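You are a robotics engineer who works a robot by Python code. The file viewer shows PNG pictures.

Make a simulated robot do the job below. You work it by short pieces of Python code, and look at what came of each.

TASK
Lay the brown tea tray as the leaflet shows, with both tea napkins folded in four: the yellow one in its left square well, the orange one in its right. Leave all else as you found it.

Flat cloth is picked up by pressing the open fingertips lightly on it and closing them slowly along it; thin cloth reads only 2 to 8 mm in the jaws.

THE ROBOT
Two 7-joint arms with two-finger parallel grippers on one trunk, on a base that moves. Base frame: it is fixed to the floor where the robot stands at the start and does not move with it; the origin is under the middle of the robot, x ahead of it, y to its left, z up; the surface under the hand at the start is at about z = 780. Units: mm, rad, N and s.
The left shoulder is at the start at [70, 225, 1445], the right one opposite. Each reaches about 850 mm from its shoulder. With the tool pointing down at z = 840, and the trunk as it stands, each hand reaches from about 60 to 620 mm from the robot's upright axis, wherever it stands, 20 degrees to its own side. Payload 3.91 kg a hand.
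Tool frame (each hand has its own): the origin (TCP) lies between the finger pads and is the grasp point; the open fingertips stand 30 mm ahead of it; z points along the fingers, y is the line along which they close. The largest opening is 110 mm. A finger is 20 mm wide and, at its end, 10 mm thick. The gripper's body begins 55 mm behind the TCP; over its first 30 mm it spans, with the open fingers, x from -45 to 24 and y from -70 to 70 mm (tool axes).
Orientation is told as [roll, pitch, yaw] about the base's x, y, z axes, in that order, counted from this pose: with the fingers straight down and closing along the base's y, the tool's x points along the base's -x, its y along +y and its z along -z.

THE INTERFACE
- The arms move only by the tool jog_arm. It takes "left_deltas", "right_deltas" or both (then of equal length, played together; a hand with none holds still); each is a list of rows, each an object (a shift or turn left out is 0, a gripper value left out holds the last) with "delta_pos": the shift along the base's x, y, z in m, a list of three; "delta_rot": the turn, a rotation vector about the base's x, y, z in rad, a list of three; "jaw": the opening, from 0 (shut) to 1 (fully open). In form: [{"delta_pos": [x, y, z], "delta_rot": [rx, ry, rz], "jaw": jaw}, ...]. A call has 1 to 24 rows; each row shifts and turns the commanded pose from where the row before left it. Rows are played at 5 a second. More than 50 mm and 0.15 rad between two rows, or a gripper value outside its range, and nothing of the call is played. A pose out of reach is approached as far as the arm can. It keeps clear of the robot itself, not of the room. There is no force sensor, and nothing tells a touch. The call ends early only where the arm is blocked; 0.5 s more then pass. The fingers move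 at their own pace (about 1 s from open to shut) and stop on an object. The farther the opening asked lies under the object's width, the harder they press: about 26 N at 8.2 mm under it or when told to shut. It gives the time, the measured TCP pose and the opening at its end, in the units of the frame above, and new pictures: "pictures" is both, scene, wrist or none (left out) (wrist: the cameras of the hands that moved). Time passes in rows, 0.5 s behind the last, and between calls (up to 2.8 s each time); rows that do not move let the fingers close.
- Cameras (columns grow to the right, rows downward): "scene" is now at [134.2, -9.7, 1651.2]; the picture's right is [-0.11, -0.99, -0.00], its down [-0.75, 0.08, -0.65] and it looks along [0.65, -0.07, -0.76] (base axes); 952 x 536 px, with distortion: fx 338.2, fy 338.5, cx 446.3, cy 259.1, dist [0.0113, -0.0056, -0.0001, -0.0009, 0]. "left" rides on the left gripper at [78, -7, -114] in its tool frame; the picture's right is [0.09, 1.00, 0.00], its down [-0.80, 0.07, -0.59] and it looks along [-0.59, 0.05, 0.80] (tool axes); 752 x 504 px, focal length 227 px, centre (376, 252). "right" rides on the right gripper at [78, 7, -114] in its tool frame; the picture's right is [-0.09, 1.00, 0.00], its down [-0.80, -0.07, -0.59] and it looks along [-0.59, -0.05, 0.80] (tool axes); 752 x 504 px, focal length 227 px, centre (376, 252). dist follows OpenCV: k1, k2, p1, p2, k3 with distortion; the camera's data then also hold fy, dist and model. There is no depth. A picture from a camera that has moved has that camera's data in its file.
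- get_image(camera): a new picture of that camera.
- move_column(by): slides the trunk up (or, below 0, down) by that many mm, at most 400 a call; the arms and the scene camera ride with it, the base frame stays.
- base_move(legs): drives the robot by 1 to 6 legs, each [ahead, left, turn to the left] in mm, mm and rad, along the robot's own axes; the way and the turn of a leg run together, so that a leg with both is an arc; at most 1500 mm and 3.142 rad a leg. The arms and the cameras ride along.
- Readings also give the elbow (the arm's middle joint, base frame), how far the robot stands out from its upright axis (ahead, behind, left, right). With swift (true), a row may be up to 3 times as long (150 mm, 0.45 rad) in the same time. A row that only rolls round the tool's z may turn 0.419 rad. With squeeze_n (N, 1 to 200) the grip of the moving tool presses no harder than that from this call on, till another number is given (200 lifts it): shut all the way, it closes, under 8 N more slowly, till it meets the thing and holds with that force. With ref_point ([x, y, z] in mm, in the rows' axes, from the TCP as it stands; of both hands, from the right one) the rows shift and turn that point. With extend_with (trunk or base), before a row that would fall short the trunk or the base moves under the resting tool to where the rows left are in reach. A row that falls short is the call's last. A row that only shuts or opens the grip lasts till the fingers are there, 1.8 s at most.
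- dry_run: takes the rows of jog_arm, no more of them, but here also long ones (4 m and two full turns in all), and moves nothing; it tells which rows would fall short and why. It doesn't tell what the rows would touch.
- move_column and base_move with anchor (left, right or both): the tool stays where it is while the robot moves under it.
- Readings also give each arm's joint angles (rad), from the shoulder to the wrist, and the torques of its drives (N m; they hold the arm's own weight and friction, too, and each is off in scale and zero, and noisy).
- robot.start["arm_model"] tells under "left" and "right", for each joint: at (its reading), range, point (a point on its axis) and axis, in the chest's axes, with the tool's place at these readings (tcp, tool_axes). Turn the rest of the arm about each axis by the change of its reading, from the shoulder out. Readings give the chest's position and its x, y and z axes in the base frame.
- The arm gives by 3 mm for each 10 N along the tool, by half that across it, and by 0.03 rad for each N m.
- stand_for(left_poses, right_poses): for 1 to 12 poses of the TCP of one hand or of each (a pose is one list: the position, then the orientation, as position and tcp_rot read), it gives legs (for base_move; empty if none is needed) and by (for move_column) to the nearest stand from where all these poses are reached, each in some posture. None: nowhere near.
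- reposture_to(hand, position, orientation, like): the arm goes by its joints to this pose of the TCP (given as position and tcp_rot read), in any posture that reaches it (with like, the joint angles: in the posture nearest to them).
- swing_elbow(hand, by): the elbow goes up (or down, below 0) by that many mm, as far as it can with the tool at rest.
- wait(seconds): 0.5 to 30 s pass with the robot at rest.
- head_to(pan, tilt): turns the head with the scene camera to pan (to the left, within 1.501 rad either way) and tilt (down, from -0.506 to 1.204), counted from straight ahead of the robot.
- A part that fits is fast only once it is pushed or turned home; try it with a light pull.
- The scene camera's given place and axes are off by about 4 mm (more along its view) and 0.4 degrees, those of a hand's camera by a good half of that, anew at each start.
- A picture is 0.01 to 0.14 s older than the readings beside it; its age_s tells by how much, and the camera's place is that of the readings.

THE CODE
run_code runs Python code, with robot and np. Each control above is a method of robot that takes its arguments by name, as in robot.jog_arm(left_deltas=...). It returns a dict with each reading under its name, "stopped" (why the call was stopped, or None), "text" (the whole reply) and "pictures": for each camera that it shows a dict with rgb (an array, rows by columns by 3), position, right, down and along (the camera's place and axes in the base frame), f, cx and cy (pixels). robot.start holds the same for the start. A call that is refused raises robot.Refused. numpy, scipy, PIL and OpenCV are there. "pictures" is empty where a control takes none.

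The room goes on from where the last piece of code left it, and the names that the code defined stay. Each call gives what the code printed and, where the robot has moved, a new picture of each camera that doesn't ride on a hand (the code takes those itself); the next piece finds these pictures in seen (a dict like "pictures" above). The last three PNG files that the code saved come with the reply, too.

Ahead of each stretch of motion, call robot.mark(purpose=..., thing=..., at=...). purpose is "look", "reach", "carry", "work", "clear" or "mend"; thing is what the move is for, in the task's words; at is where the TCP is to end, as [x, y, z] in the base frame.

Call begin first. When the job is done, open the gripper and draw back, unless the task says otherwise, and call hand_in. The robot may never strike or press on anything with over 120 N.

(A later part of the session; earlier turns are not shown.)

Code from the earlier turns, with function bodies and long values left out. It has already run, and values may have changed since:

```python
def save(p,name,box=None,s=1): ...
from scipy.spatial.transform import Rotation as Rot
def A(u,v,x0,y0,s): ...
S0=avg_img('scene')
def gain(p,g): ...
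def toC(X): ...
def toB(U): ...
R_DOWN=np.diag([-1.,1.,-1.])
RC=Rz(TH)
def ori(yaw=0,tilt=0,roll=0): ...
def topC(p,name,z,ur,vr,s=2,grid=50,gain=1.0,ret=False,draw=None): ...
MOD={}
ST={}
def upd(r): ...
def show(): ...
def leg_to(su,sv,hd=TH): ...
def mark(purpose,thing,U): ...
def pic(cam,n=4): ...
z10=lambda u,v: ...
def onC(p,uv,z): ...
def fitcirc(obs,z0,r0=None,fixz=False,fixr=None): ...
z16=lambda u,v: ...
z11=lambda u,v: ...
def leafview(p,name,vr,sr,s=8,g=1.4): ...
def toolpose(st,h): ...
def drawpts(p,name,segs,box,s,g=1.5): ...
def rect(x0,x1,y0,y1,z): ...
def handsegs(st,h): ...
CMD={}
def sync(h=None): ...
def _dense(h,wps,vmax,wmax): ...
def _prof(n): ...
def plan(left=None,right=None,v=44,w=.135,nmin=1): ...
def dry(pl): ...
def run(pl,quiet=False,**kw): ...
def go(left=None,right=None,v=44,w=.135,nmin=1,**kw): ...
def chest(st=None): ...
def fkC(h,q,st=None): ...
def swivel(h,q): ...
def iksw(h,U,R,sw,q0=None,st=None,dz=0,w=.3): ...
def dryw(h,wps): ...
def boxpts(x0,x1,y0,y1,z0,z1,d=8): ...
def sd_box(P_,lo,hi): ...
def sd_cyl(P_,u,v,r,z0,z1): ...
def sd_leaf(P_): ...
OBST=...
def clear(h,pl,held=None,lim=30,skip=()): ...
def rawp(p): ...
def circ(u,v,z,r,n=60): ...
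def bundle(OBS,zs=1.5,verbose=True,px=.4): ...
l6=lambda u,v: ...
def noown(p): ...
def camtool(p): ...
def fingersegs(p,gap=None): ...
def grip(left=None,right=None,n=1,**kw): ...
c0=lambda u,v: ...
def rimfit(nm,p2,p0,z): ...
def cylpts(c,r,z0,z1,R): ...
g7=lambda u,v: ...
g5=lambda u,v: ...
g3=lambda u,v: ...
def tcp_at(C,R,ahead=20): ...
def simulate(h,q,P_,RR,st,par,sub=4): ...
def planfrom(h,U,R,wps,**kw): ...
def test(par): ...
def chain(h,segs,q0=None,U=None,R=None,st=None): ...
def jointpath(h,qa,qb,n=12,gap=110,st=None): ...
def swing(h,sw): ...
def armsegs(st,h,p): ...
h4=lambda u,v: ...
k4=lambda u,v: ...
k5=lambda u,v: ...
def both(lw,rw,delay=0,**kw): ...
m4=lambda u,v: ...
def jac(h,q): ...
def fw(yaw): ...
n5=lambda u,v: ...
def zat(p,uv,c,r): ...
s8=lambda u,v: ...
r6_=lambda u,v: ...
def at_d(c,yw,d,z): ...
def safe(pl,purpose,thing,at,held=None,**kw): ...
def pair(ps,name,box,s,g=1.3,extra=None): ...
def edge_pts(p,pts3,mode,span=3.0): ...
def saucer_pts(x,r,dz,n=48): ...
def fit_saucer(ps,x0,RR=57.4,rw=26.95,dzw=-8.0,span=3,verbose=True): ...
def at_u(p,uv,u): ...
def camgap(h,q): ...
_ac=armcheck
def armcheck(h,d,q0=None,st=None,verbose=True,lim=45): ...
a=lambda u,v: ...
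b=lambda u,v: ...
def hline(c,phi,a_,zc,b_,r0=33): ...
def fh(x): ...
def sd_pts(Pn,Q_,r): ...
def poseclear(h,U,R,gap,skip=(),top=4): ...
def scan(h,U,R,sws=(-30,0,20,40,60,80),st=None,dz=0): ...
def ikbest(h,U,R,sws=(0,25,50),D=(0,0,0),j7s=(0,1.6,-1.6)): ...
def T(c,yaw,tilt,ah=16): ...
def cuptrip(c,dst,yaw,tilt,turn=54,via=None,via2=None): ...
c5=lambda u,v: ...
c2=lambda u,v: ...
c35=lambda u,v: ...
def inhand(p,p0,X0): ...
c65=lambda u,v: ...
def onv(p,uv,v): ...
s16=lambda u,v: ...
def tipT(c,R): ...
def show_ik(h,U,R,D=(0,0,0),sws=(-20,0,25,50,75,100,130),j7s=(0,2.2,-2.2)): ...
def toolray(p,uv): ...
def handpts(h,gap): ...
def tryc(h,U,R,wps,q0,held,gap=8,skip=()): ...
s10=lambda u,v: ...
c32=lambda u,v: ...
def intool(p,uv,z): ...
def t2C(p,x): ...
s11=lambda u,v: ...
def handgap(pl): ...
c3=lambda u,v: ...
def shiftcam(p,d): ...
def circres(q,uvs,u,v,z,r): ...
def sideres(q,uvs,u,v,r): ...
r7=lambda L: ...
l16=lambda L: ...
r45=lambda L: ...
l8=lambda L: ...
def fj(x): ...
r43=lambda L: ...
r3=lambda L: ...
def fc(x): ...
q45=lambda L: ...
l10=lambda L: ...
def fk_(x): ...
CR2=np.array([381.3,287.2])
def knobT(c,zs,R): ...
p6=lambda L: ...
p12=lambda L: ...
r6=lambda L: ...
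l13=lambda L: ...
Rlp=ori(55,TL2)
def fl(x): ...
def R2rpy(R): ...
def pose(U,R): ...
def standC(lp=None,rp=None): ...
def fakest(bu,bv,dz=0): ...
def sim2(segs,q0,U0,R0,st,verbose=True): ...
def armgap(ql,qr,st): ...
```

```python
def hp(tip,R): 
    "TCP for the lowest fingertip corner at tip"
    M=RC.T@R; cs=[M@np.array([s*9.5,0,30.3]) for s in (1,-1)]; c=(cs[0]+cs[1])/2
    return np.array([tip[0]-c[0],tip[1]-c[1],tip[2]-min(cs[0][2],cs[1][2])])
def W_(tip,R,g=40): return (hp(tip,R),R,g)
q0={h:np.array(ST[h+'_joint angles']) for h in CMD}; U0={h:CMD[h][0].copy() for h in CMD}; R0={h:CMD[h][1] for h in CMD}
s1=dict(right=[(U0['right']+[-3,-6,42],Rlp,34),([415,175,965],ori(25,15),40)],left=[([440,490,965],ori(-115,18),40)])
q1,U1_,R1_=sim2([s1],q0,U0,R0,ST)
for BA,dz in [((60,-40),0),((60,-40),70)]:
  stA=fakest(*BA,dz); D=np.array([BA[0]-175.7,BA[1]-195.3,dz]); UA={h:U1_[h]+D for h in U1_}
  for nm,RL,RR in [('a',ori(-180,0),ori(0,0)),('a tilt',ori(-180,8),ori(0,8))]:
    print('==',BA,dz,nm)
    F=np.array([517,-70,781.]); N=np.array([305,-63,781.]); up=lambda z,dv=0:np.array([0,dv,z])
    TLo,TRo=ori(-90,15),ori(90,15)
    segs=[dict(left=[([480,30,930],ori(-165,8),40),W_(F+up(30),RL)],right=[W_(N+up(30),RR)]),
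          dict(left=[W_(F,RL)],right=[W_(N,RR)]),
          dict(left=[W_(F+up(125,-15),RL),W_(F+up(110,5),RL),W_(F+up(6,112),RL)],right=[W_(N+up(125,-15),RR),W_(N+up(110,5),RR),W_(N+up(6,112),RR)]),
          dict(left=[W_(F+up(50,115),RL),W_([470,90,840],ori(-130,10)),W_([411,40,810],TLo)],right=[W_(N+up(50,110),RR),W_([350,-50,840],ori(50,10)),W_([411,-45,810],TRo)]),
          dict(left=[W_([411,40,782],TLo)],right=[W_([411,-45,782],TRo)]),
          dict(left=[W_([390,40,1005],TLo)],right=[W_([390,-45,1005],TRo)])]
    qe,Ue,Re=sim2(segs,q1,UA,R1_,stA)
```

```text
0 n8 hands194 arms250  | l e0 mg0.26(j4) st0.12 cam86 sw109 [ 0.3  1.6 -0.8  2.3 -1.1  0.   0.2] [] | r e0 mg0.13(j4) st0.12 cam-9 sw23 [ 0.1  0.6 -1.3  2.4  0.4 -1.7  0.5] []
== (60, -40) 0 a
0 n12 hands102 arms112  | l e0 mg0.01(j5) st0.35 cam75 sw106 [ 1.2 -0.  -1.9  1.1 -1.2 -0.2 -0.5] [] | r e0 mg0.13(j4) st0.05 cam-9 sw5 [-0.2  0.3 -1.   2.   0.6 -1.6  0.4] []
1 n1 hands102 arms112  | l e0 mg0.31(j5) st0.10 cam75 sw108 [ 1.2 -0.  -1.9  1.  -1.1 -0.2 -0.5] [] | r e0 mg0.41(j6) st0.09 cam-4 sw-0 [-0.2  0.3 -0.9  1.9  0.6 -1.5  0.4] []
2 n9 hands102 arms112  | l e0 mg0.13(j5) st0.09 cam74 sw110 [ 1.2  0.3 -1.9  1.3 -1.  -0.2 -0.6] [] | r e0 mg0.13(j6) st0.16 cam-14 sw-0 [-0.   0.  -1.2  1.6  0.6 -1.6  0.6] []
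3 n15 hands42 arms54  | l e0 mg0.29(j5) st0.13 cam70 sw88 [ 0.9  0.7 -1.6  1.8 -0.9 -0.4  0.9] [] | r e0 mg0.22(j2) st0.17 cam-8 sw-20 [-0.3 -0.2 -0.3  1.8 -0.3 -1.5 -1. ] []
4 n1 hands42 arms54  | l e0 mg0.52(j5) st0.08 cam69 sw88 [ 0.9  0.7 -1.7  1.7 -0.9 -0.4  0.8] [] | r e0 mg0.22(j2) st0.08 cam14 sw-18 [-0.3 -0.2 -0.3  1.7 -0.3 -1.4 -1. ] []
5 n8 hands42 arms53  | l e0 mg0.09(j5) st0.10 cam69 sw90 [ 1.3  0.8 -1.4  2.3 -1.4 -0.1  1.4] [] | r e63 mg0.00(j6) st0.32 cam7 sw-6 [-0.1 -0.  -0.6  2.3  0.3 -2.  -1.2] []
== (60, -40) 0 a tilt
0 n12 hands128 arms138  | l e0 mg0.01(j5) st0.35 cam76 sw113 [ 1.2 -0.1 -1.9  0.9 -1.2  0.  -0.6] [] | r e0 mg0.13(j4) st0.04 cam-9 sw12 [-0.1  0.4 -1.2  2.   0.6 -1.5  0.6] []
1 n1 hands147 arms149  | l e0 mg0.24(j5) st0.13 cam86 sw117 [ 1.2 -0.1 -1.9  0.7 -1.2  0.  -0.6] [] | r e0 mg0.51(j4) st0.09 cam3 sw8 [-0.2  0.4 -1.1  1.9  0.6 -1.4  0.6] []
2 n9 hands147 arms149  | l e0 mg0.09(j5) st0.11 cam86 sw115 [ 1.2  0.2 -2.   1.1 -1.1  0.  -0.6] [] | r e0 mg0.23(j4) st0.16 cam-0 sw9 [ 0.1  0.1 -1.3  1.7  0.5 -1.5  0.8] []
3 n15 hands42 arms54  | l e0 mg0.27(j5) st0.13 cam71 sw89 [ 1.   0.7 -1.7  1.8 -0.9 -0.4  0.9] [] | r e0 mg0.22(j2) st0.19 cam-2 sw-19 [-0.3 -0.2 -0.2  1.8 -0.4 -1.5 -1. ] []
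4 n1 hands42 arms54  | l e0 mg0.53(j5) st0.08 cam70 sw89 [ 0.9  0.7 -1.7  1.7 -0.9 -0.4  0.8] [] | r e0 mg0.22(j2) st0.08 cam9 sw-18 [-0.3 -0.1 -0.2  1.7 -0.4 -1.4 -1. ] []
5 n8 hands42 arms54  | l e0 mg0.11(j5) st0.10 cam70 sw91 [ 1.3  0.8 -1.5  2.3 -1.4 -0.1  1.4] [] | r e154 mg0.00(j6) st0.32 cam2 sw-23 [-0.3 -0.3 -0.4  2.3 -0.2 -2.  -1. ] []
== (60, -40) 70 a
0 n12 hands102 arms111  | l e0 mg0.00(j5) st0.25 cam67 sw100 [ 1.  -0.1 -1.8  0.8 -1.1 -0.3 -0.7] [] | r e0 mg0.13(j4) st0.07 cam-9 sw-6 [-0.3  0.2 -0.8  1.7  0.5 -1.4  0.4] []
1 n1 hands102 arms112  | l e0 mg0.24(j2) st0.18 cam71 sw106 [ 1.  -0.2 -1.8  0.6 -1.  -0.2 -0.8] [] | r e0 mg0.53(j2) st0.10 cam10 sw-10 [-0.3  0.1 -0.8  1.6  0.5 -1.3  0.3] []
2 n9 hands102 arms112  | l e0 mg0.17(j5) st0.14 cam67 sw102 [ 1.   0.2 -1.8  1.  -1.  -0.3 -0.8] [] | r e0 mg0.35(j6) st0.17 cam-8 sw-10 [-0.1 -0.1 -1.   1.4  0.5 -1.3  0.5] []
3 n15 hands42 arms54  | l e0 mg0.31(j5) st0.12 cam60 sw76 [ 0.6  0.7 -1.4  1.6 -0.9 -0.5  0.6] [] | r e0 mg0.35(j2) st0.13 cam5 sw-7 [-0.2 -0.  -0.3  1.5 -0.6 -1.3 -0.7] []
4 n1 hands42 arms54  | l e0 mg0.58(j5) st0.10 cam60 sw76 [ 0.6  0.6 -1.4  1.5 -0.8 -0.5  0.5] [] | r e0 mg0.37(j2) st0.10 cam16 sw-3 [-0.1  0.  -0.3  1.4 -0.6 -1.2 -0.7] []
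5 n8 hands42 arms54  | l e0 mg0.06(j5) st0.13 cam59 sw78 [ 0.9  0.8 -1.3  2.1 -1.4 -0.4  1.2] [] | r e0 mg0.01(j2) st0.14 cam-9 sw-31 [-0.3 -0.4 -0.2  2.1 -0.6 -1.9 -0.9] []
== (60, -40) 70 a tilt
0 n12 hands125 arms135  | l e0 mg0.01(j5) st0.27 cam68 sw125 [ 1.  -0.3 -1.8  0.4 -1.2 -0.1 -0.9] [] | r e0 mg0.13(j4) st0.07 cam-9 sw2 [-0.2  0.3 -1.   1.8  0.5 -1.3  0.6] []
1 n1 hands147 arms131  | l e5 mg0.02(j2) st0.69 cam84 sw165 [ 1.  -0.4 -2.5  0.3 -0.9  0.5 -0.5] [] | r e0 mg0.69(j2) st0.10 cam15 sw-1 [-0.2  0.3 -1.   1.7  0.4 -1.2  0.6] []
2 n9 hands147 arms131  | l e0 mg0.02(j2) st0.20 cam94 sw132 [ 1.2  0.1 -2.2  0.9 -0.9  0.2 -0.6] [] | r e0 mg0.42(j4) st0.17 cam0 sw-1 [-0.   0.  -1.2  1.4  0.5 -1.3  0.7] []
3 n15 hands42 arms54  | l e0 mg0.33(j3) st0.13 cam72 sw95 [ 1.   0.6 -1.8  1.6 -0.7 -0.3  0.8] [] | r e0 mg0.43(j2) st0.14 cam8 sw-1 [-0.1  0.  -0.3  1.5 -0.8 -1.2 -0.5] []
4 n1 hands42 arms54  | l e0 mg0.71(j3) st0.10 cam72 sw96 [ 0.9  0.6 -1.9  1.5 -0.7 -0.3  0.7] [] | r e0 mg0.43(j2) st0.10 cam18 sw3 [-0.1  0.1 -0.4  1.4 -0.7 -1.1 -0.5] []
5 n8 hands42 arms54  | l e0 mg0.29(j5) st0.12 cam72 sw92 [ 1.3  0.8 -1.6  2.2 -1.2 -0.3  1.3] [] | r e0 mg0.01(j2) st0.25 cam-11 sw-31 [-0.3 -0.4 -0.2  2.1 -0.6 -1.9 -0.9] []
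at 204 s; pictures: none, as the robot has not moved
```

```python
s1=dict(right=[(U0['right']+[-3,-6,42],Rlp,34),([425,190,955],ori(35,15),40)],left=[([440,490,960],ori(-115,18),40)])
q1,U1_,R1_=sim2([s1],q0,U0,R0,ST)
TLo,TRo=ori(-90,15),ori(90,15); up=lambda z,dv=0,du=0:np.array([du,dv,z])
for BA,dz in [((55,-40),0),((55,-40),40)]:
    stA=fakest(*BA,dz); D=np.array([BA[0]-175.7,BA[1]-195.3,dz]); UA={h:U1_[h]+D for h in U1_}
    qs=dict(q1); qs['right']=iksw('right',U1_['right'],R1_['right'],85,[.9,.6,-1.6,2.1,-1,-.5,1.5])[0]; print('==',BA,dz,qs['right'].round(2))
    RL,RR=ori(-180,0),ori(0,0); F=np.array([517,-70,781.]); N=np.array([305,-63,781.])
    segs=[dict(left=[([480,30,930],ori(-165,8),40),W_(F+up(30),RL)],right=[W_(N+up(30),RR)]),
          dict(left=[W_(F,RL)],right=[W_(N,RR)]),
          dict(left=[W_(F+up(125,-15),RL),W_(F+up(110,5),RL),W_(F+up(6,112),RL)],right=[W_(N+up(125,-15),RR),W_(N+up(110,5),RR),W_(N+up(6,112),RR)]),
          dict(left=[W_(F+up(50,115),RL),W_([470,90,840],ori(-130,10)),W_([411,40,810],TLo)],right=[W_(N+up(50,110),RR),W_([350,-50,840],ori(50,10)),W_([411,-45,810],TRo)]),
          dict(left=[W_([411,40,782],TLo)],right=[W_([411,-45,782],TRo)]),
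          dict(left=[W_([411,40,900],TLo),W_([315,40,935],TLo)],right=[W_([411,-45,900],TRo),W_([315,-45,935],TRo)])]
    qe,Ue,Re=sim2(segs,qs,UA,R1_,stA)
    stB=fakest(BA[0],BA[1]+486,dz); UB={h:Ue[h]+[0,486,0] for h in Ue}
    sim2([dict(left=[W_([322,526,900],TLo),W_([432,526,792],TLo)],right=[W_([322,441,900],TRo),W_([432,441,792],TRo)])],qe,UB,Re,stB)
print(poseclear('right',hp([432,441,792],TRo),TRo,20),poseclear('left',hp([432,210,792],TLo),TLo,20))
```

```text
0 n7 hands194 arms244  | l e0 mg0.27(j4) st0.14 cam85 sw109 [ 0.3  1.6 -0.8  2.2 -1.1  0.   0.2] [] | r e0 mg0.18(j4) st0.21 cam-6 sw12 [-0.1  0.5 -1.   2.3  0.2 -1.6  0.3] []
== (55, -40) 0 [ 1.22  0.3  -1.8   2.25 -1.45 -0.72  2.89]
0 n12 hands102 arms62  | l e0 mg0.01(j5) st0.35 cam75 sw106 [ 1.2 -0.  -1.8  1.1 -1.2 -0.2 -0.5] [] | r e0 mg0.00(j7) st0.08 cam110 sw72 [ 0.8  0.4 -1.7  1.8 -1.4 -0.7  3. ] []
1 n1 hands102 arms62  | l e0 mg0.30(j5) st0.10 cam75 sw108 [ 1.2 -0.  -1.9  0.9 -1.1 -0.2 -0.5] [] | r e0 mg0.00(j7) st0.12 cam110 sw72 [ 0.8  0.4 -1.7  1.8 -1.3 -0.8  2.9] []
2 n9 hands102 arms57  | l e0 mg0.12(j5) st0.09 cam75 sw110 [ 1.2  0.3 -1.9  1.3 -1.1 -0.2 -0.6] [] | r e44 mg0.00(j5) st0.17 cam109 sw62 [ 0.7 -0.  -1.6  1.4 -1.4 -0.8  2.9] []
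3 n15 hands42 arms54  | l e0 mg0.28(j5) st0.13 cam70 sw88 [ 0.9  0.7 -1.6  1.8 -1.  -0.4  0.9] [] | r e18 mg0.00(j5) st0.19 cam83 sw101 [ 1.2  0.4 -2.   1.7 -0.8 -0.3  1.2] []
4 n1 hands42 arms54  | l e0 mg0.51(j5) st0.08 cam69 sw88 [ 0.9  0.7 -1.6  1.7 -0.9 -0.4  0.8] [] | r e0 mg0.56(j3) st0.08 cam82 sw101 [ 1.2  0.4 -2.   1.7 -0.7 -0.3  1.1] []
5 n8 hands42 arms54  | l e0 mg0.15(j4) st0.13 cam69 sw84 [ 1.1  0.9 -1.5  2.4 -1.3 -0.4  1.4] [] | r e0 mg0.25(j4) st0.12 cam82 sw96 [ 1.4  0.5 -1.9  2.3 -1.1 -0.4  1.6] []
0 n7 hands42 arms54  | l e0 mg0.15(j4) st0.15 cam70 sw89 [ 0.9  0.7 -1.6  1.7 -0.9 -0.4  0.8] [] | r e0 mg0.25(j4) st0.14 cam82 sw102 [ 1.2  0.4 -2.   1.6 -0.8 -0.2  1.1] []
== (55, -40) 40 [ 1.22  0.3  -1.8   2.25 -1.45 -0.72  2.89]
0 n12 hands102 arms65  | l e0 mg0.01(j5) st0.34 cam72 sw104 [ 1.1 -0.1 -1.8  0.9 -1.1 -0.2 -0.6] [] | r e0 mg0.02(j5) st0.06 cam110 sw78 [ 0.9  0.3 -1.8  1.7 -1.2 -0.7  2.9] []
1 n1 hands102 arms64  | l e0 mg0.29(j2) st0.14 cam73 sw107 [ 1.  -0.1 -1.9  0.8 -1.1 -0.2 -0.7] [] | r e0 mg0.10(j7) st0.11 cam109 sw77 [ 0.8  0.3 -1.8  1.6 -1.1 -0.7  2.8] []
2 n9 hands102 arms63  | l e0 mg0.15(j5) st0.12 cam71 sw106 [ 1.1  0.3 -1.9  1.1 -1.  -0.2 -0.7] [] | r e26 mg0.00(j5) st0.17 cam109 sw62 [ 0.7  0.  -1.6  1.3 -1.2 -0.8  2.8] []
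3 n15 hands42 arms54  | l e0 mg0.30(j5) st0.12 cam64 sw82 [ 0.8  0.7 -1.5  1.7 -0.9 -0.4  0.7] [] | r e0 mg0.04(j5) st0.19 cam79 sw97 [ 1.1  0.4 -1.9  1.6 -0.8 -0.3  1. ] []
4 n1 hands42 arms54  | l e0 mg0.55(j5) st0.09 cam64 sw82 [ 0.7  0.7 -1.5  1.6 -0.8 -0.4  0.6] [] | r e0 mg0.59(j3) st0.09 cam78 sw98 [ 1.1  0.4 -2.   1.5 -0.7 -0.3  1. ] []
5 n8 hands42 arms54  | l e0 mg0.24(j5) st0.13 cam64 sw77 [ 0.8  0.9 -1.4  2.3 -1.2 -0.6  1.2] [] | r e0 mg0.34(j4) st0.12 cam78 sw90 [ 1.2  0.5 -1.9  2.2 -1.  -0.5  1.5] []
0 n7 hands42 arms54  | l e0 mg0.24(j5) st0.15 cam62 sw83 [ 0.8  0.6 -1.5  1.6 -0.9 -0.4  0.6] [] | r e0 mg0.34(j4) st0.15 cam77 sw99 [ 1.1  0.4 -2.   1.5 -0.7 -0.3  1. ] []
[(8.2, 'finger', 'tray'), (12.2, 'finger', 'counter'), (16.6, 'cam', 'pot'), (21.7, 'body', 'sugar2')] [(8.2, 'finger', 'tray'), (8.5, 'body', 'cream2'), (12.2, 'finger', 'counter'), (17.6, 'cam', 'pot')]
at 204 s; pictures: none, as the robot has not moved
```

```python
for yr,tr in [(75,20),(90,25)]:
  s1=dict(right=[(U0['right']+[-3,-6,42],Rlp,34),([425,180,950],ori(yr,tr),40)],left=[([440,490,960],ori(-115,18),40)])
  q1,U1_,R1_=sim2([s1],q0,U0,R0,ST)
  for sw in (None,85):
    BA,dz=(55,-40),0
    stA=fakest(*BA,dz); D=np.array([BA[0]-175.7,BA[1]-195.3,dz]); UA={h:U1_[h]+D for h in U1_}
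    qs=dict(q1)
    if sw: qs['right']=iksw('right',U1_['right'],R1_['right'],sw,[.9,.6,-1.6,2.1,-1,-.5,1.5])[0]
    print('==',yr,sw,qs['right'].round(2))
    RL,RR=ori(-180,0),ori(180,0); F=np.array([517,-70,781.]); N=np.array([305,-63,781.])
    segs=[dict(left=[([490,50,930],ori(-165,8),40),W_(F+up(30),RL)],right=[([305,-60,900],ori(135,12),40),W_(N+up(30),RR)]),
          dict(left=[W_(F,RL)],right=[W_(N,RR)]),
          dict(left=[W_(F+up(125,-15),RL),W_(F+up(110,5),RL),W_(F+up(6,112),RL)],right=[W_(N+up(125,-15),RR),W_(N+up(110,5),RR),W_(N+up(6,112),RR)]),
          dict(left=[W_(F+up(50,115),RL),W_([490,100,840],ori(-130,10)),W_([411,40,810],TLo)],right=[W_(N+up(50,110),RR),W_([330,-50,840],ori(130,10)),W_([411,-45,810],TRo)]),
          dict(left=[W_([411,40,782],TLo)],right=[W_([411,-45,782],TRo)]),
          dict(left=[W_([411,40,900],TLo),W_([315,40,935],TLo)],right=[W_([411,-45,900],TRo),W_([315,-45,935],TRo)])]
    qe,Ue,Re=sim2(segs,qs,UA,R1_,stA)
```

```text
0 n7 hands194 arms253  | l e0 mg0.27(j4) st0.14 cam85 sw109 [ 0.3  1.6 -0.8  2.2 -1.1  0.   0.2] [] | r e1 mg0.05(j2) st0.55 cam-5 sw-42 [-0.7 -0.4 -0.2  2.3 -1.1 -1.6 -0.3] []
== 75 None [-0.67 -0.35 -0.18  2.3  -1.13 -1.62 -0.27]
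0 n16 hands48 arms108  | l e0 mg0.01(j5) st0.28 cam76 sw108 [ 1.2 -0.  -1.9  1.1 -1.2 -0.2 -0.5] [] | r e0 mg0.00(j2) st0.19 cam-9 sw-9 [-0.3  0.1 -0.5  1.9 -1.1 -1.6 -1.5] []
1 n1 hands48 arms108  | l e0 mg0.32(j5) st0.10 cam76 sw109 [ 1.2 -0.1 -1.9  1.  -1.1 -0.1 -0.5] [] | r e0 mg0.36(j5) st0.14 cam39 sw2 [-0.2  0.2 -0.6  1.8 -1.1 -1.5 -1.4] []
2 n9 hands48 arms101  | l e0 mg0.14(j5) st0.09 cam75 sw111 [ 1.2  0.3 -1.9  1.3 -1.  -0.2 -0.6] [] | r e0 mg0.04(j6) st0.17 cam29 sw2 [ 0.  -0.  -0.9  1.5 -1.  -1.6 -1.3] []
3 n15 hands42 arms54  | l e0 mg0.29(j5) st0.14 cam71 sw88 [ 0.9  0.7 -1.6  1.8 -0.9 -0.4  0.9] [] | r e0 mg0.20(j2) st0.13 cam5 sw-19 [-0.2 -0.2 -0.2  1.8 -0.5 -1.5 -0.9] []
4 n1 hands42 arms54  | l e0 mg0.52(j5) st0.08 cam69 sw88 [ 0.9  0.7 -1.7  1.7 -0.9 -0.4  0.8] [] | r e0 mg0.21(j2) st0.08 cam5 sw-17 [-0.2 -0.1 -0.2  1.7 -0.5 -1.4 -0.9] []
5 n8 hands42 arms54  | l e0 mg0.15(j4) st0.13 cam69 sw84 [ 1.1  0.9 -1.6  2.4 -1.3 -0.4  1.4] [] | r e0 mg0.08(j2) st0.12 cam-2 sw-28 [-0.6 -0.2 -0.4  2.3 -0.5 -1.8 -0.9] []
== 75 85 [ 1.2   0.64 -1.81  2.31 -1.02 -0.62  1.71]
0 n16 hands48 arms72  | l e0 mg0.01(j5) st0.28 cam76 sw108 [ 1.2 -0.  -1.9  1.1 -1.2 -0.2 -0.5] [] | r e0 mg0.20(j4) st0.13 cam59 sw105 [ 1.3  0.2 -2.2  1.9 -1.  -0.4  0.1] []
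1 n1 hands48 arms69  | l e0 mg0.32(j5) st0.10 cam76 sw109 [ 1.2 -0.1 -1.9  1.  -1.1 -0.1 -0.5] [] | r e0 mg0.35(j3) st0.09 cam58 sw105 [ 1.2  0.2 -2.2  1.8 -1.  -0.5  0. ] []
2 n9 hands48 arms69  | l e0 mg0.14(j5) st0.09 cam75 sw111 [ 1.2  0.3 -1.9  1.3 -1.  -0.2 -0.6] [] | r e0 mg0.22(j2) st0.17 cam58 sw103 [ 1.2 -0.2 -2.1  1.5 -1.1 -0.3  0.1] []
3 n15 hands42 arms54  | l e0 mg0.29(j5) st0.14 cam71 sw88 [ 0.9  0.7 -1.6  1.8 -0.9 -0.4  0.9] [] | r e0 mg0.22(j2) st0.10 cam65 sw92 [ 1.1  0.5 -1.8  1.7 -0.9 -0.4  1.1] []
4 n1 hands42 arms54  | l e0 mg0.52(j5) st0.08 cam69 sw88 [ 0.9  0.7 -1.7  1.7 -0.9 -0.4  0.8] [] | r e0 mg0.57(j5) st0.08 cam76 sw93 [ 1.1  0.5 -1.8  1.6 -0.8 -0.4  1. ] []
5 n8 hands42 arms54  | l e0 mg0.15(j4) st0.13 cam69 sw84 [ 1.1  0.9 -1.6  2.4 -1.3 -0.4  1.4] [] | r e0 mg0.25(j5) st0.12 cam76 sw88 [ 1.2  0.6 -1.7  2.3 -1.2 -0.4  1.6] []
0 n8 hands194 arms259  | l e0 mg0.27(j4) st0.12 cam85 sw109 [ 0.3  1.6 -0.8  2.2 -1.1  0.   0.2] [] | r e0 mg0.09(j5) st0.59 cam21 sw50 [ 0.4  0.7 -1.   2.3 -1.4 -0.7  1.1] []
== 90 None [ 0.39  0.67 -0.98  2.26 -1.38 -0.68  1.07]
0 n15 hands48 arms65  | l e0 mg0.00(j5) st0.28 cam76 sw107 [ 1.2 -0.  -1.9  1.1 -1.2 -0.2 -0.5] [] | r e0 mg0.02(j5) st0.10 cam49 sw85 [ 1.   0.3 -1.9  1.9 -1.2 -0.6 -0. ] []
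1 n1 hands48 arms64  | l e0 mg0.31(j5) st0.10 cam76 sw109 [ 1.2 -0.1 -1.9  1.  -1.1 -0.2 -0.5] [] | r e0 mg0.22(j5) st0.10 cam48 sw85 [ 1.   0.3 -1.9  1.8 -1.1 -0.6 -0.1] []
2 n9 hands48 arms64  | l e0 mg0.13(j5) st0.09 cam75 sw110 [ 1.2  0.3 -1.9  1.3 -1.  -0.2 -0.6] [] | r e0 mg0.02(j5) st0.17 cam48 sw93 [ 1.1 -0.1 -2.   1.5 -1.2 -0.5  0. ] []
3 n15 hands42 arms54  | l e0 mg0.28(j5) st0.14 cam71 sw88 [ 0.9  0.7 -1.6  1.8 -1.  -0.4  0.9] [] | r e0 mg0.19(j5) st0.11 cam58 sw86 [ 1.   0.5 -1.7  1.7 -1.  -0.4  1. ] []
4 n1 hands42 arms54  | l e0 mg0.51(j5) st0.08 cam69 sw88 [ 0.9  0.7 -1.6  1.7 -0.9 -0.4  0.8] [] | r e0 mg0.50(j5) st0.08 cam72 sw86 [ 1.   0.5 -1.7  1.6 -0.9 -0.4  0.9] []
5 n8 hands42 arms54  | l e0 mg0.15(j4) st0.13 cam69 sw84 [ 1.1  0.9 -1.6  2.4 -1.3 -0.4  1.4] [] | r e0 mg0.18(j5) st0.12 cam72 sw83 [ 1.2  0.6 -1.6  2.2 -1.3 -0.5  1.6] []
== 90 85 [ 1.17  0.76 -1.8   2.3  -0.88 -0.48  1.27]
0 n15 hands48 arms71  | l e0 mg0.00(j5) st0.28 cam76 sw107 [ 1.2 -0.  -1.9  1.1 -1.2 -0.2 -0.5] [] | r e0 mg0.21(j4) st0.10 cam58 sw104 [ 1.3  0.2 -2.1  1.9 -1.  -0.5  0.1] []
1 n1 hands48 arms68  | l e0 mg0.31(j5) st0.10 cam76 sw109 [ 1.2 -0.1 -1.9  1.  -1.1 -0.2 -0.5] [] | r e0 mg0.38(j3) st0.09 cam57 sw104 [ 1.2  0.2 -2.2  1.8 -1.  -0.5  0. ] []
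2 n9 hands48 arms68  | l e0 mg0.13(j5) st0.09 cam75 sw110 [ 1.2  0.3 -1.9  1.3 -1.  -0.2 -0.6] [] | r e0 mg0.23(j2) st0.17 cam57 sw102 [ 1.2 -0.2 -2.1  1.5 -1.1 -0.4  0.1] []
3 n15 hands42 arms54  | l e0 mg0.28(j5) st0.14 cam71 sw88 [ 0.9  0.7 -1.6  1.8 -1.  -0.4  0.9] [] | r e0 mg0.23(j2) st0.10 cam64 sw91 [ 1.1  0.5 -1.8  1.7 -0.9 -0.4  1.1] []
4 n1 hands42 arms54  | l e0 mg0.51(j5) st0.08 cam69 sw88 [ 0.9  0.7 -1.6  1.7 -0.9 -0.4  0.8] [] | r e0 mg0.56(j5) st0.08 cam75 sw92 [ 1.   0.5 -1.8  1.6 -0.8 -0.4  1. ] []
5 n8 hands42 arms54  | l e0 mg0.15(j4) st0.13 cam69 sw84 [ 1.1  0.9 -1.6  2.4 -1.3 -0.4  1.4] [] | r e0 mg0.24(j5) st0.12 cam75 sw87 [ 1.2  0.6 -1.7  2.3 -1.2 -0.4  1.6] []
at 204 s; pictures: none, as the robot has not moved
```

```python
U1=CMD['right'][0].copy()
mark('clear','creamer lid',[420,190,955]); go(right=[(U1+[0,0,1.5],Rlp,36)],quiet=True)
if ST['right_finger_gap']<30: grip(right=36)
pl=plan(right=[(U1+[-3,-6,42],Rlp,38),([420,190,955],ori(68,28),40)],left=[([440,490,960],ori(-115,18),40)])
safe(pl,'clear','creamer lid',[420,190,955])
R47=pic('right',8); L47=pic('left',8)
save(gain(R47,1.8),'a.png',None,1.8); save(gain(L47,1.8),'b.png',None,1.8)
```

```text
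left clearances []
left maxerr 0.0 margins [1.32 0.8  1.4  0.27 0.34 1.69 2.79] maxstep 0.18 swivel [139, 135, 128, 121, 113, 109] end [ 0.33  1.58 -0.81  2.24 -1.13  0.02  0.17] []
   camgap [100, 98, 94, 90, 87, 85]
right clearances [(('finger', 'cream2'), (1.0, 0.0)), (('finger', 'cream2H'), (15.1, 0.0))]
right maxerr 0.9 margins [0.87 0.78 0.65 0.17 0.18 0.81 1.89] maxstep 0.66 swivel [36, 35, 31, 16, 4, 26] end [-0.01  0.56 -0.72  2.33 -1.29 -1.01  1.11] []
   camgap [25, 24, 21, 22, 27, 50]
5 rows; right hand would fall short: row 3 (row 3: the arm would meet the robot's body; short by 18.0 mm and 0.052 rad; another posture of the arm reaches the last pose; with extend_with the robot looks for a place from which the rows are in reach)
Traceback (most recent call last):
  File "code182", line 5, in <module>
    safe(pl,'clear','creamer lid',[420,190,955])
    ~~~~^^^^^^^^^^^^^^^^^^^^^^^^^^^^^^^^^^^^^^^^
  File "code72", line 6, in safe
    if 'every row is in reach' not in r['text']: raise RuntimeError('not run')
                                                 ^^^^^^^^^^^^^^^^^^^^^^^^^^^^^
RuntimeError: not run
at 205 s; pictures: scene
```

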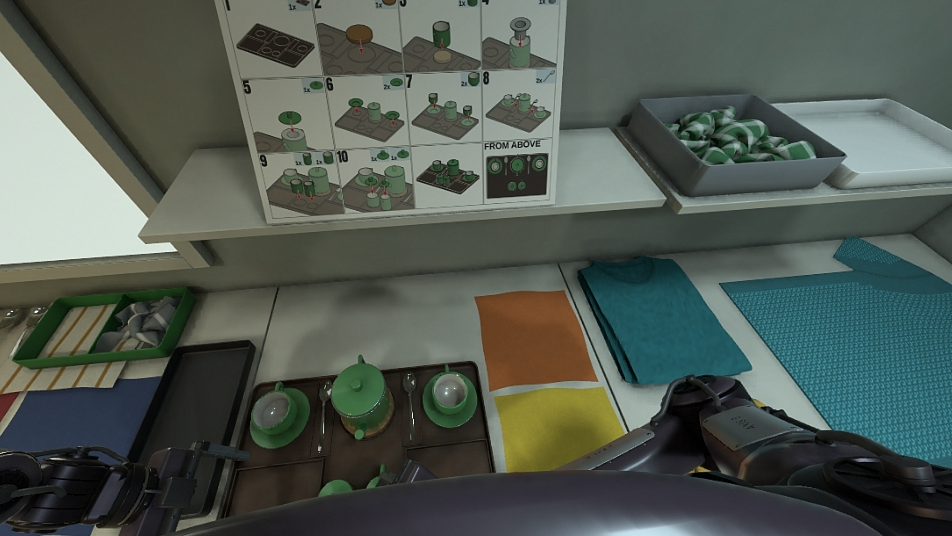

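```python
pl=plan(right=[(U1+[-1,-4,30],Rlp,38),([382,262,946],ori(64,34),40)],left=[([440,490,960],ori(-115,18),40)])
safe(pl,'clear','creamer lid',[382,262,946])
R47=pic('right',8); L47=pic('left',8)
save(gain(R47,1.8),'a.png',(176,0,576,300),3); save(gain(L47,1.8),'b.png',(176,0,576,300),3)
for sw in (70,85,100): print(sw,iksw('right',CMD['right'][0],CMD['right'][1],sw))
```

```text
left clearances []
left maxerr 0.0 margins [1.32 0.8  1.4  0.27 0.34 1.69 2.79] maxstep 0.18 swivel [139, 135, 128, 121, 113, 109] end [ 0.33  1.58 -0.81  2.24 -1.13  0.02  0.17] []
   camgap [100, 98, 94, 90, 87, 85]
right clearances [(('finger', 'cream2'), (1.0, 0.0)), (('finger', 'cream2H'), (15.1, 0.0))]
right maxerr 0.0 margins [1.39 0.91 0.65 0.21 1.11 0.84 2.29] maxstep 0.23 swivel [36, 35, 35, 31, 28, 27] end [ 0.24  0.64 -1.39  2.3  -0.31 -1.11  0.71] []
   camgap [25, 25, 22, 23, 26, 27]
5 rows; every row is in reach
err {'left': (array([-0.3,  0.2, -0.5]), array([-0.38,  0.24,  0.15])), 'right': (array([-1.7, -0.2,  1.7]), array([ 0.07,  0.07, -0.17]))}
left C [439.7 490.2 959.5] z [-0.134 -0.287 -0.949] y [ 0.907 -0.42  -0.001] gap 39.8 q [ 0.31  1.6  -0.82  2.25 -1.09  0.03  0.16] elb [ 265.  720. 1331.]
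right C [380.3 261.8 947.7] z [ 0.246  0.503 -0.829] y [-0.897  0.441  0.002] gap 39.2 q [ 0.26  0.64 -1.44  2.31 -0.23 -1.12  0.68] elb [ 314. -193. 1089.]
base [175.7 195.3   0. ] -0.1 chest z 1330.2 t 206.7 stopped None
70 (array([ 1.07198467,  0.44888799, -2.00311035,  2.28898774, -0.49774021,
       -1.00889595,  1.61028839]), 4.1203271655964494e-13)
85 (array([ 1.29194685,  0.30102129, -2.15777706,  2.28945489, -0.48651444,
       -0.96793609,  1.86039813]), 2.0915764897149822e-13)
100 (array([ 1.4822539 ,  0.12929196, -2.27782159,  2.29095383, -0.44860068,
       -0.92894778,  2.09085858]), 2.2851134110075246e-13)
at 207 s; pictures: scene, a.png, b.png
```

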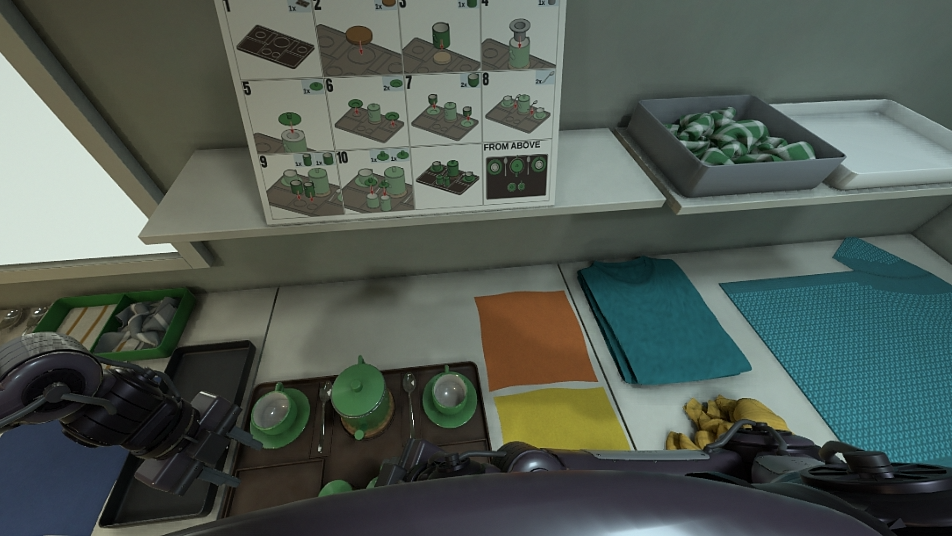

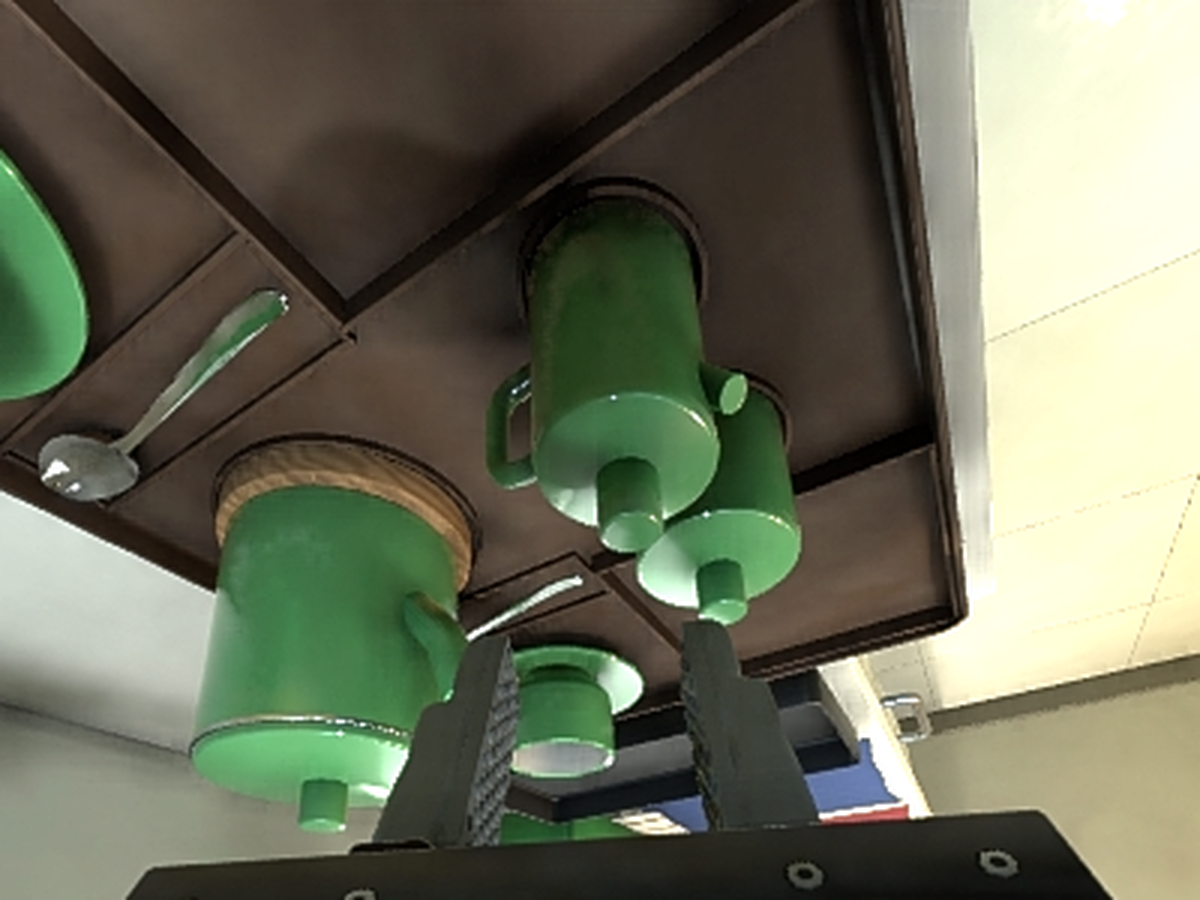

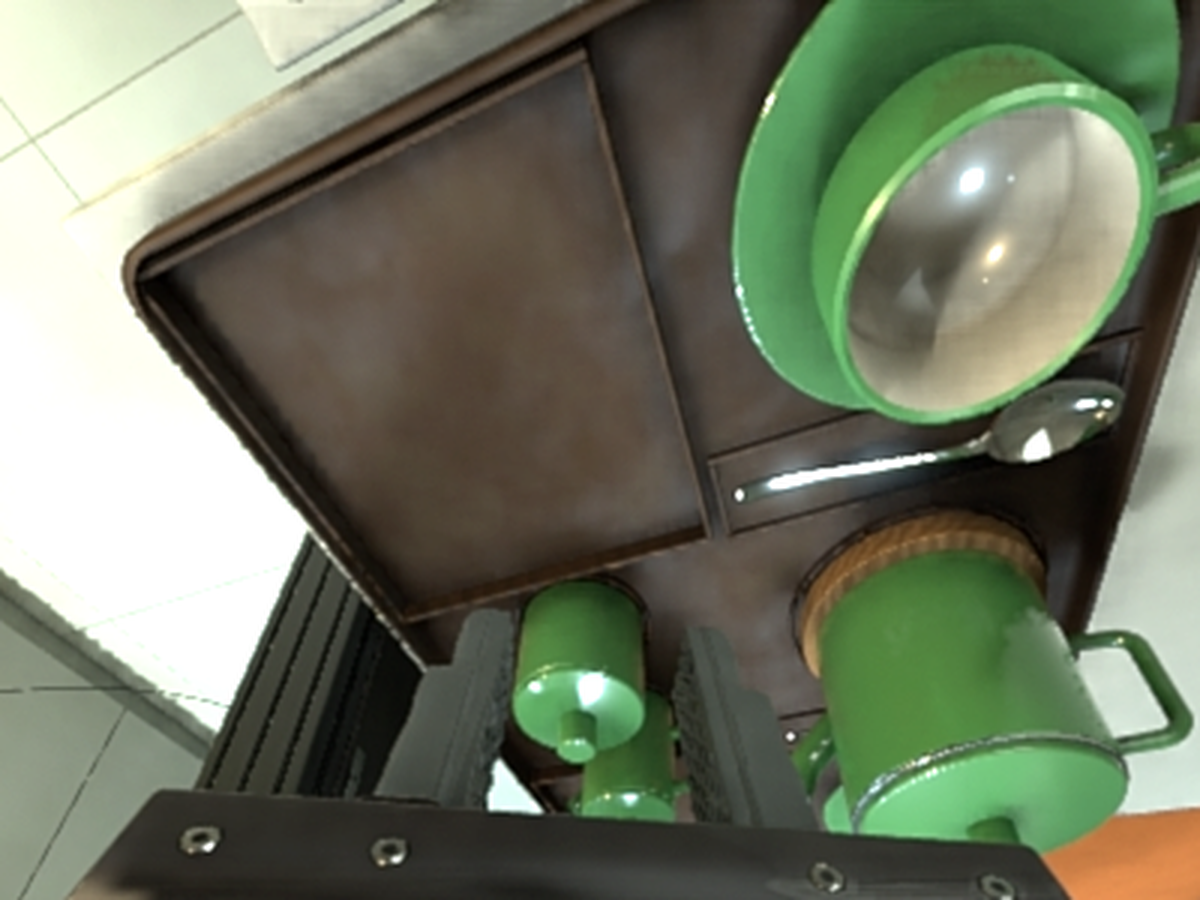

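```python
print('left well',onC(L47,np.array([A(*x,176,0,3) for x in [(583,50),(709,537),(403,620),(138,280)]]),797.5).round(1))
mark('reach','yellow napkin',[305,-63,811]); swing('right',80)
j={h:CMD[h][2] for h in CMD}
r=upd(robot.base_move(legs=[leg_to(60,-35)])); print(r['stopped'])
for h in CMD: sync(h); CMD[h][2]=j[h]
show(); S52=pic('scene',20)
topC(S52,'a.png',781,(260,840),(-300,260),s=2.2,grid=50,gain=1.3)
```

```text
left well [[456.3 562.9 797.5]
 [454.2 407.5 797.5]
 [300.2 407.8 797.5]
 [302.4 562.8 797.5]]
swing 135 None swivel 79 err [-2.1 -0.3  1.6]
left C [439.6 490.2 959.8] z [-0.134 -0.287 -0.949] y [ 0.907 -0.42  -0.001] gap 39.8 q [ 0.31  1.61 -0.82  2.26 -1.09  0.03  0.17] elb [ 263.  722. 1333.]
right C [379.9 261.7 947.6] z [ 0.246  0.503 -0.828] y [-0.898  0.441  0.001] gap 39.2 q [ 1.22  0.34 -2.11  2.3  -0.5  -1.01  1.8 ] elb [ 515. -115. 1222.]
base [175.7 195.3   0. ] -0.1 chest z 1331.5 t 208.8 stopped None
None
left C [324.9 259.5 959.7] z [-0.133 -0.287 -0.949] y [ 0.908 -0.418 -0.001] gap 39.8 q [ 0.31  1.61 -0.82  2.25 -1.09  0.03  0.16] elb [ 150.  490. 1334.]
right C [265.6  28.6 948.2] z [ 0.247  0.503 -0.828] y [-0.898  0.44   0.   ] gap 39.2 q [ 1.22  0.34 -2.11  2.3  -0.5  -1.01  1.8 ] elb [ 398. -346. 1222.]
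base [ 58.9 -37.6   0. ] -0.0 chest z 1329.3 t 211.3 stopped None
at 211 s; pictures: scene, a.png
```

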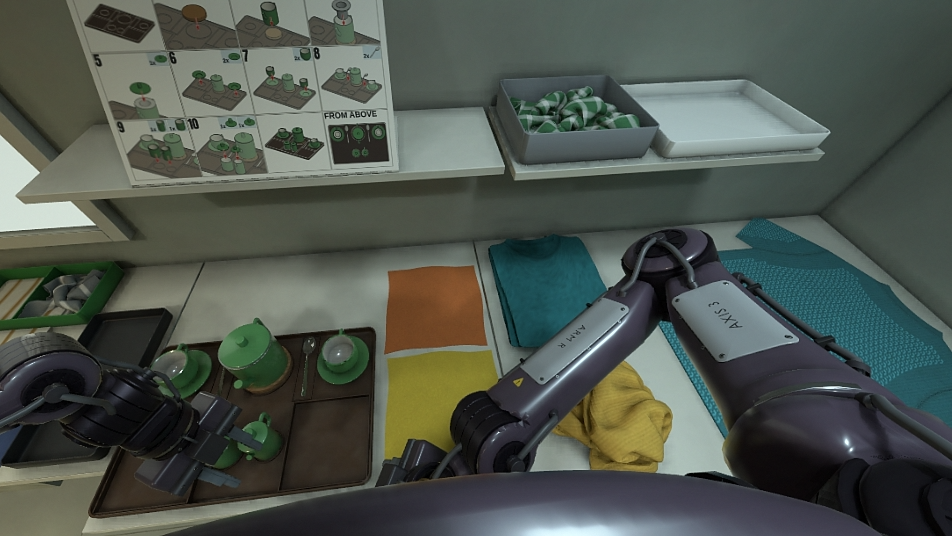

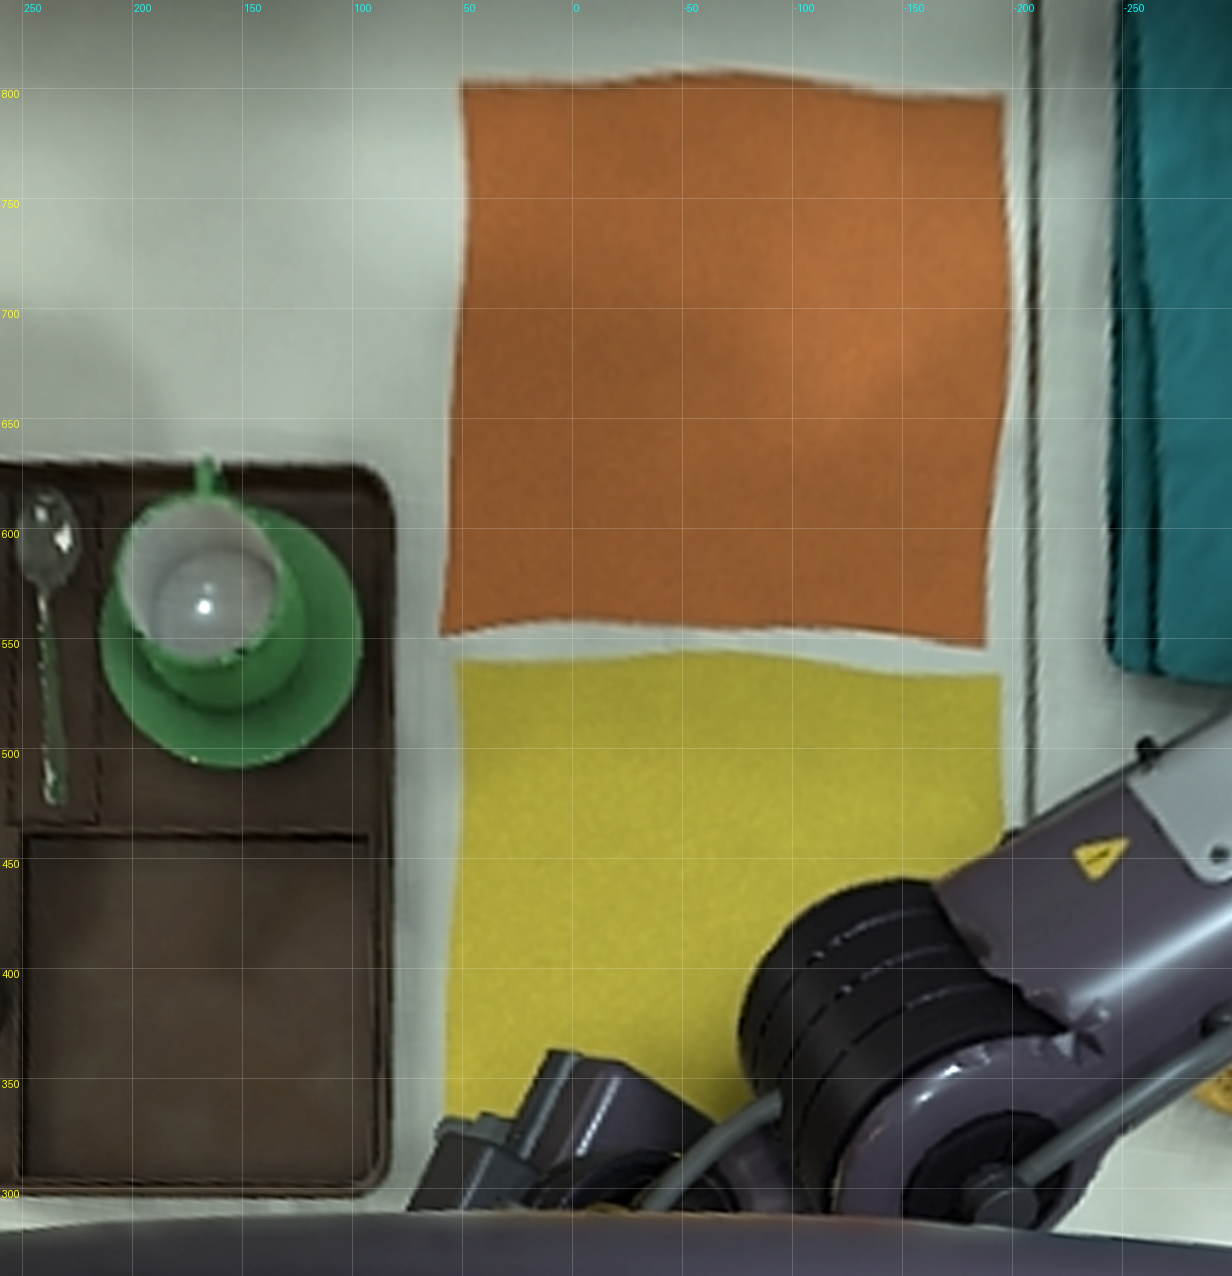

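```python
RL,RR=ori(-182.3,0),ori(177.7,0); F=np.array([522,-72.6,812.]); N=np.array([311,-64.2,812.])
pl=both([([480,70,935],ori(-162,8),46),(F+up(45),RL,46),(F+up(12),RL,46)],[([300,-45,915],ori(125,16),46),(N+up(45),RR,46),(N+up(12),RR,46)],w=.145)
print(handgap(pl)); safe(pl,'reach','yellow napkin',N)
L48=pic('left',6); R48=pic('right',6)
save(gain(L48,1.2),'a.png',None,1.6); save(gain(R48,1.2),'b.png',None,1.6)
```

```text
[190, 190, 184, 170, 156, 145, 130, 121, 110, 94, 84, 76, 56, 43, 37, 40, 44, 44, 47]
left clearances [(('finger', 'counter'), (14.0, 13.2))]
left maxerr 0.0 margins [1.46 0.35 0.68 0.26 0.   1.84 2.45] maxstep 0.35 swivel [111, 95, 91, 92, 97, 102, 107, 108, 108, 108] end [ 1.19 -0.05 -1.88  0.99 -1.12 -0.16 -0.55] []
   camgap [86, 84, 80, 78, 77, 76, 75, 76, 75, 76, 76, 76, 76, 76, 76, 76, 76, 76, 76]
right clearances [(('finger', 'counter'), (14.0, 18.0))]
right maxerr 0.0 margins [1.34 0.36 0.13 0.2  0.69 1.   1.21] maxstep 0.12 swivel [79, 86, 96, 104, 110, 116, 120, 124, 127, 125] end [ 1.48 -0.04 -2.44  1.89 -0.75 -0.33  0.29] []
   camgap [85, 85, 85, 85, 84, 84, 84, 84, 84, 85, 83, 81, 79, 77, 75, 72, 69, 67, 66]
18 rows; every row is in reach
err {'left': (array([-0.5, -1.9,  0. ]), array([-0.18, -0.22, -0.09])), 'right': (array([-1. ,  2.5, -2.7]), array([-0.12, -0.11,  0.02]))}
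left C [521.5 -74.5 824. ] z [ 0.004 -0.003 -1.   ] y [-0.042 -0.999  0.003] gap 46.2 q [ 1.26 -0.06 -2.02  1.06 -1.05 -0.08 -0.44] elb [ 415.  152. 1233.]
right C [310.  -61.7 821.3] z [ 0.002 -0.002 -1.   ] y [-0.04  -0.999  0.002] gap 46.1 q [ 1.35  0.08 -2.3   1.87 -0.9  -0.42  0.2 ] elb [ 425. -269. 1252.]
base [ 59.  -37.6   0. ] -0.0 chest z 1330.5 t 216.1 stopped None
at 216 s; pictures: scene, a.png, b.png
```

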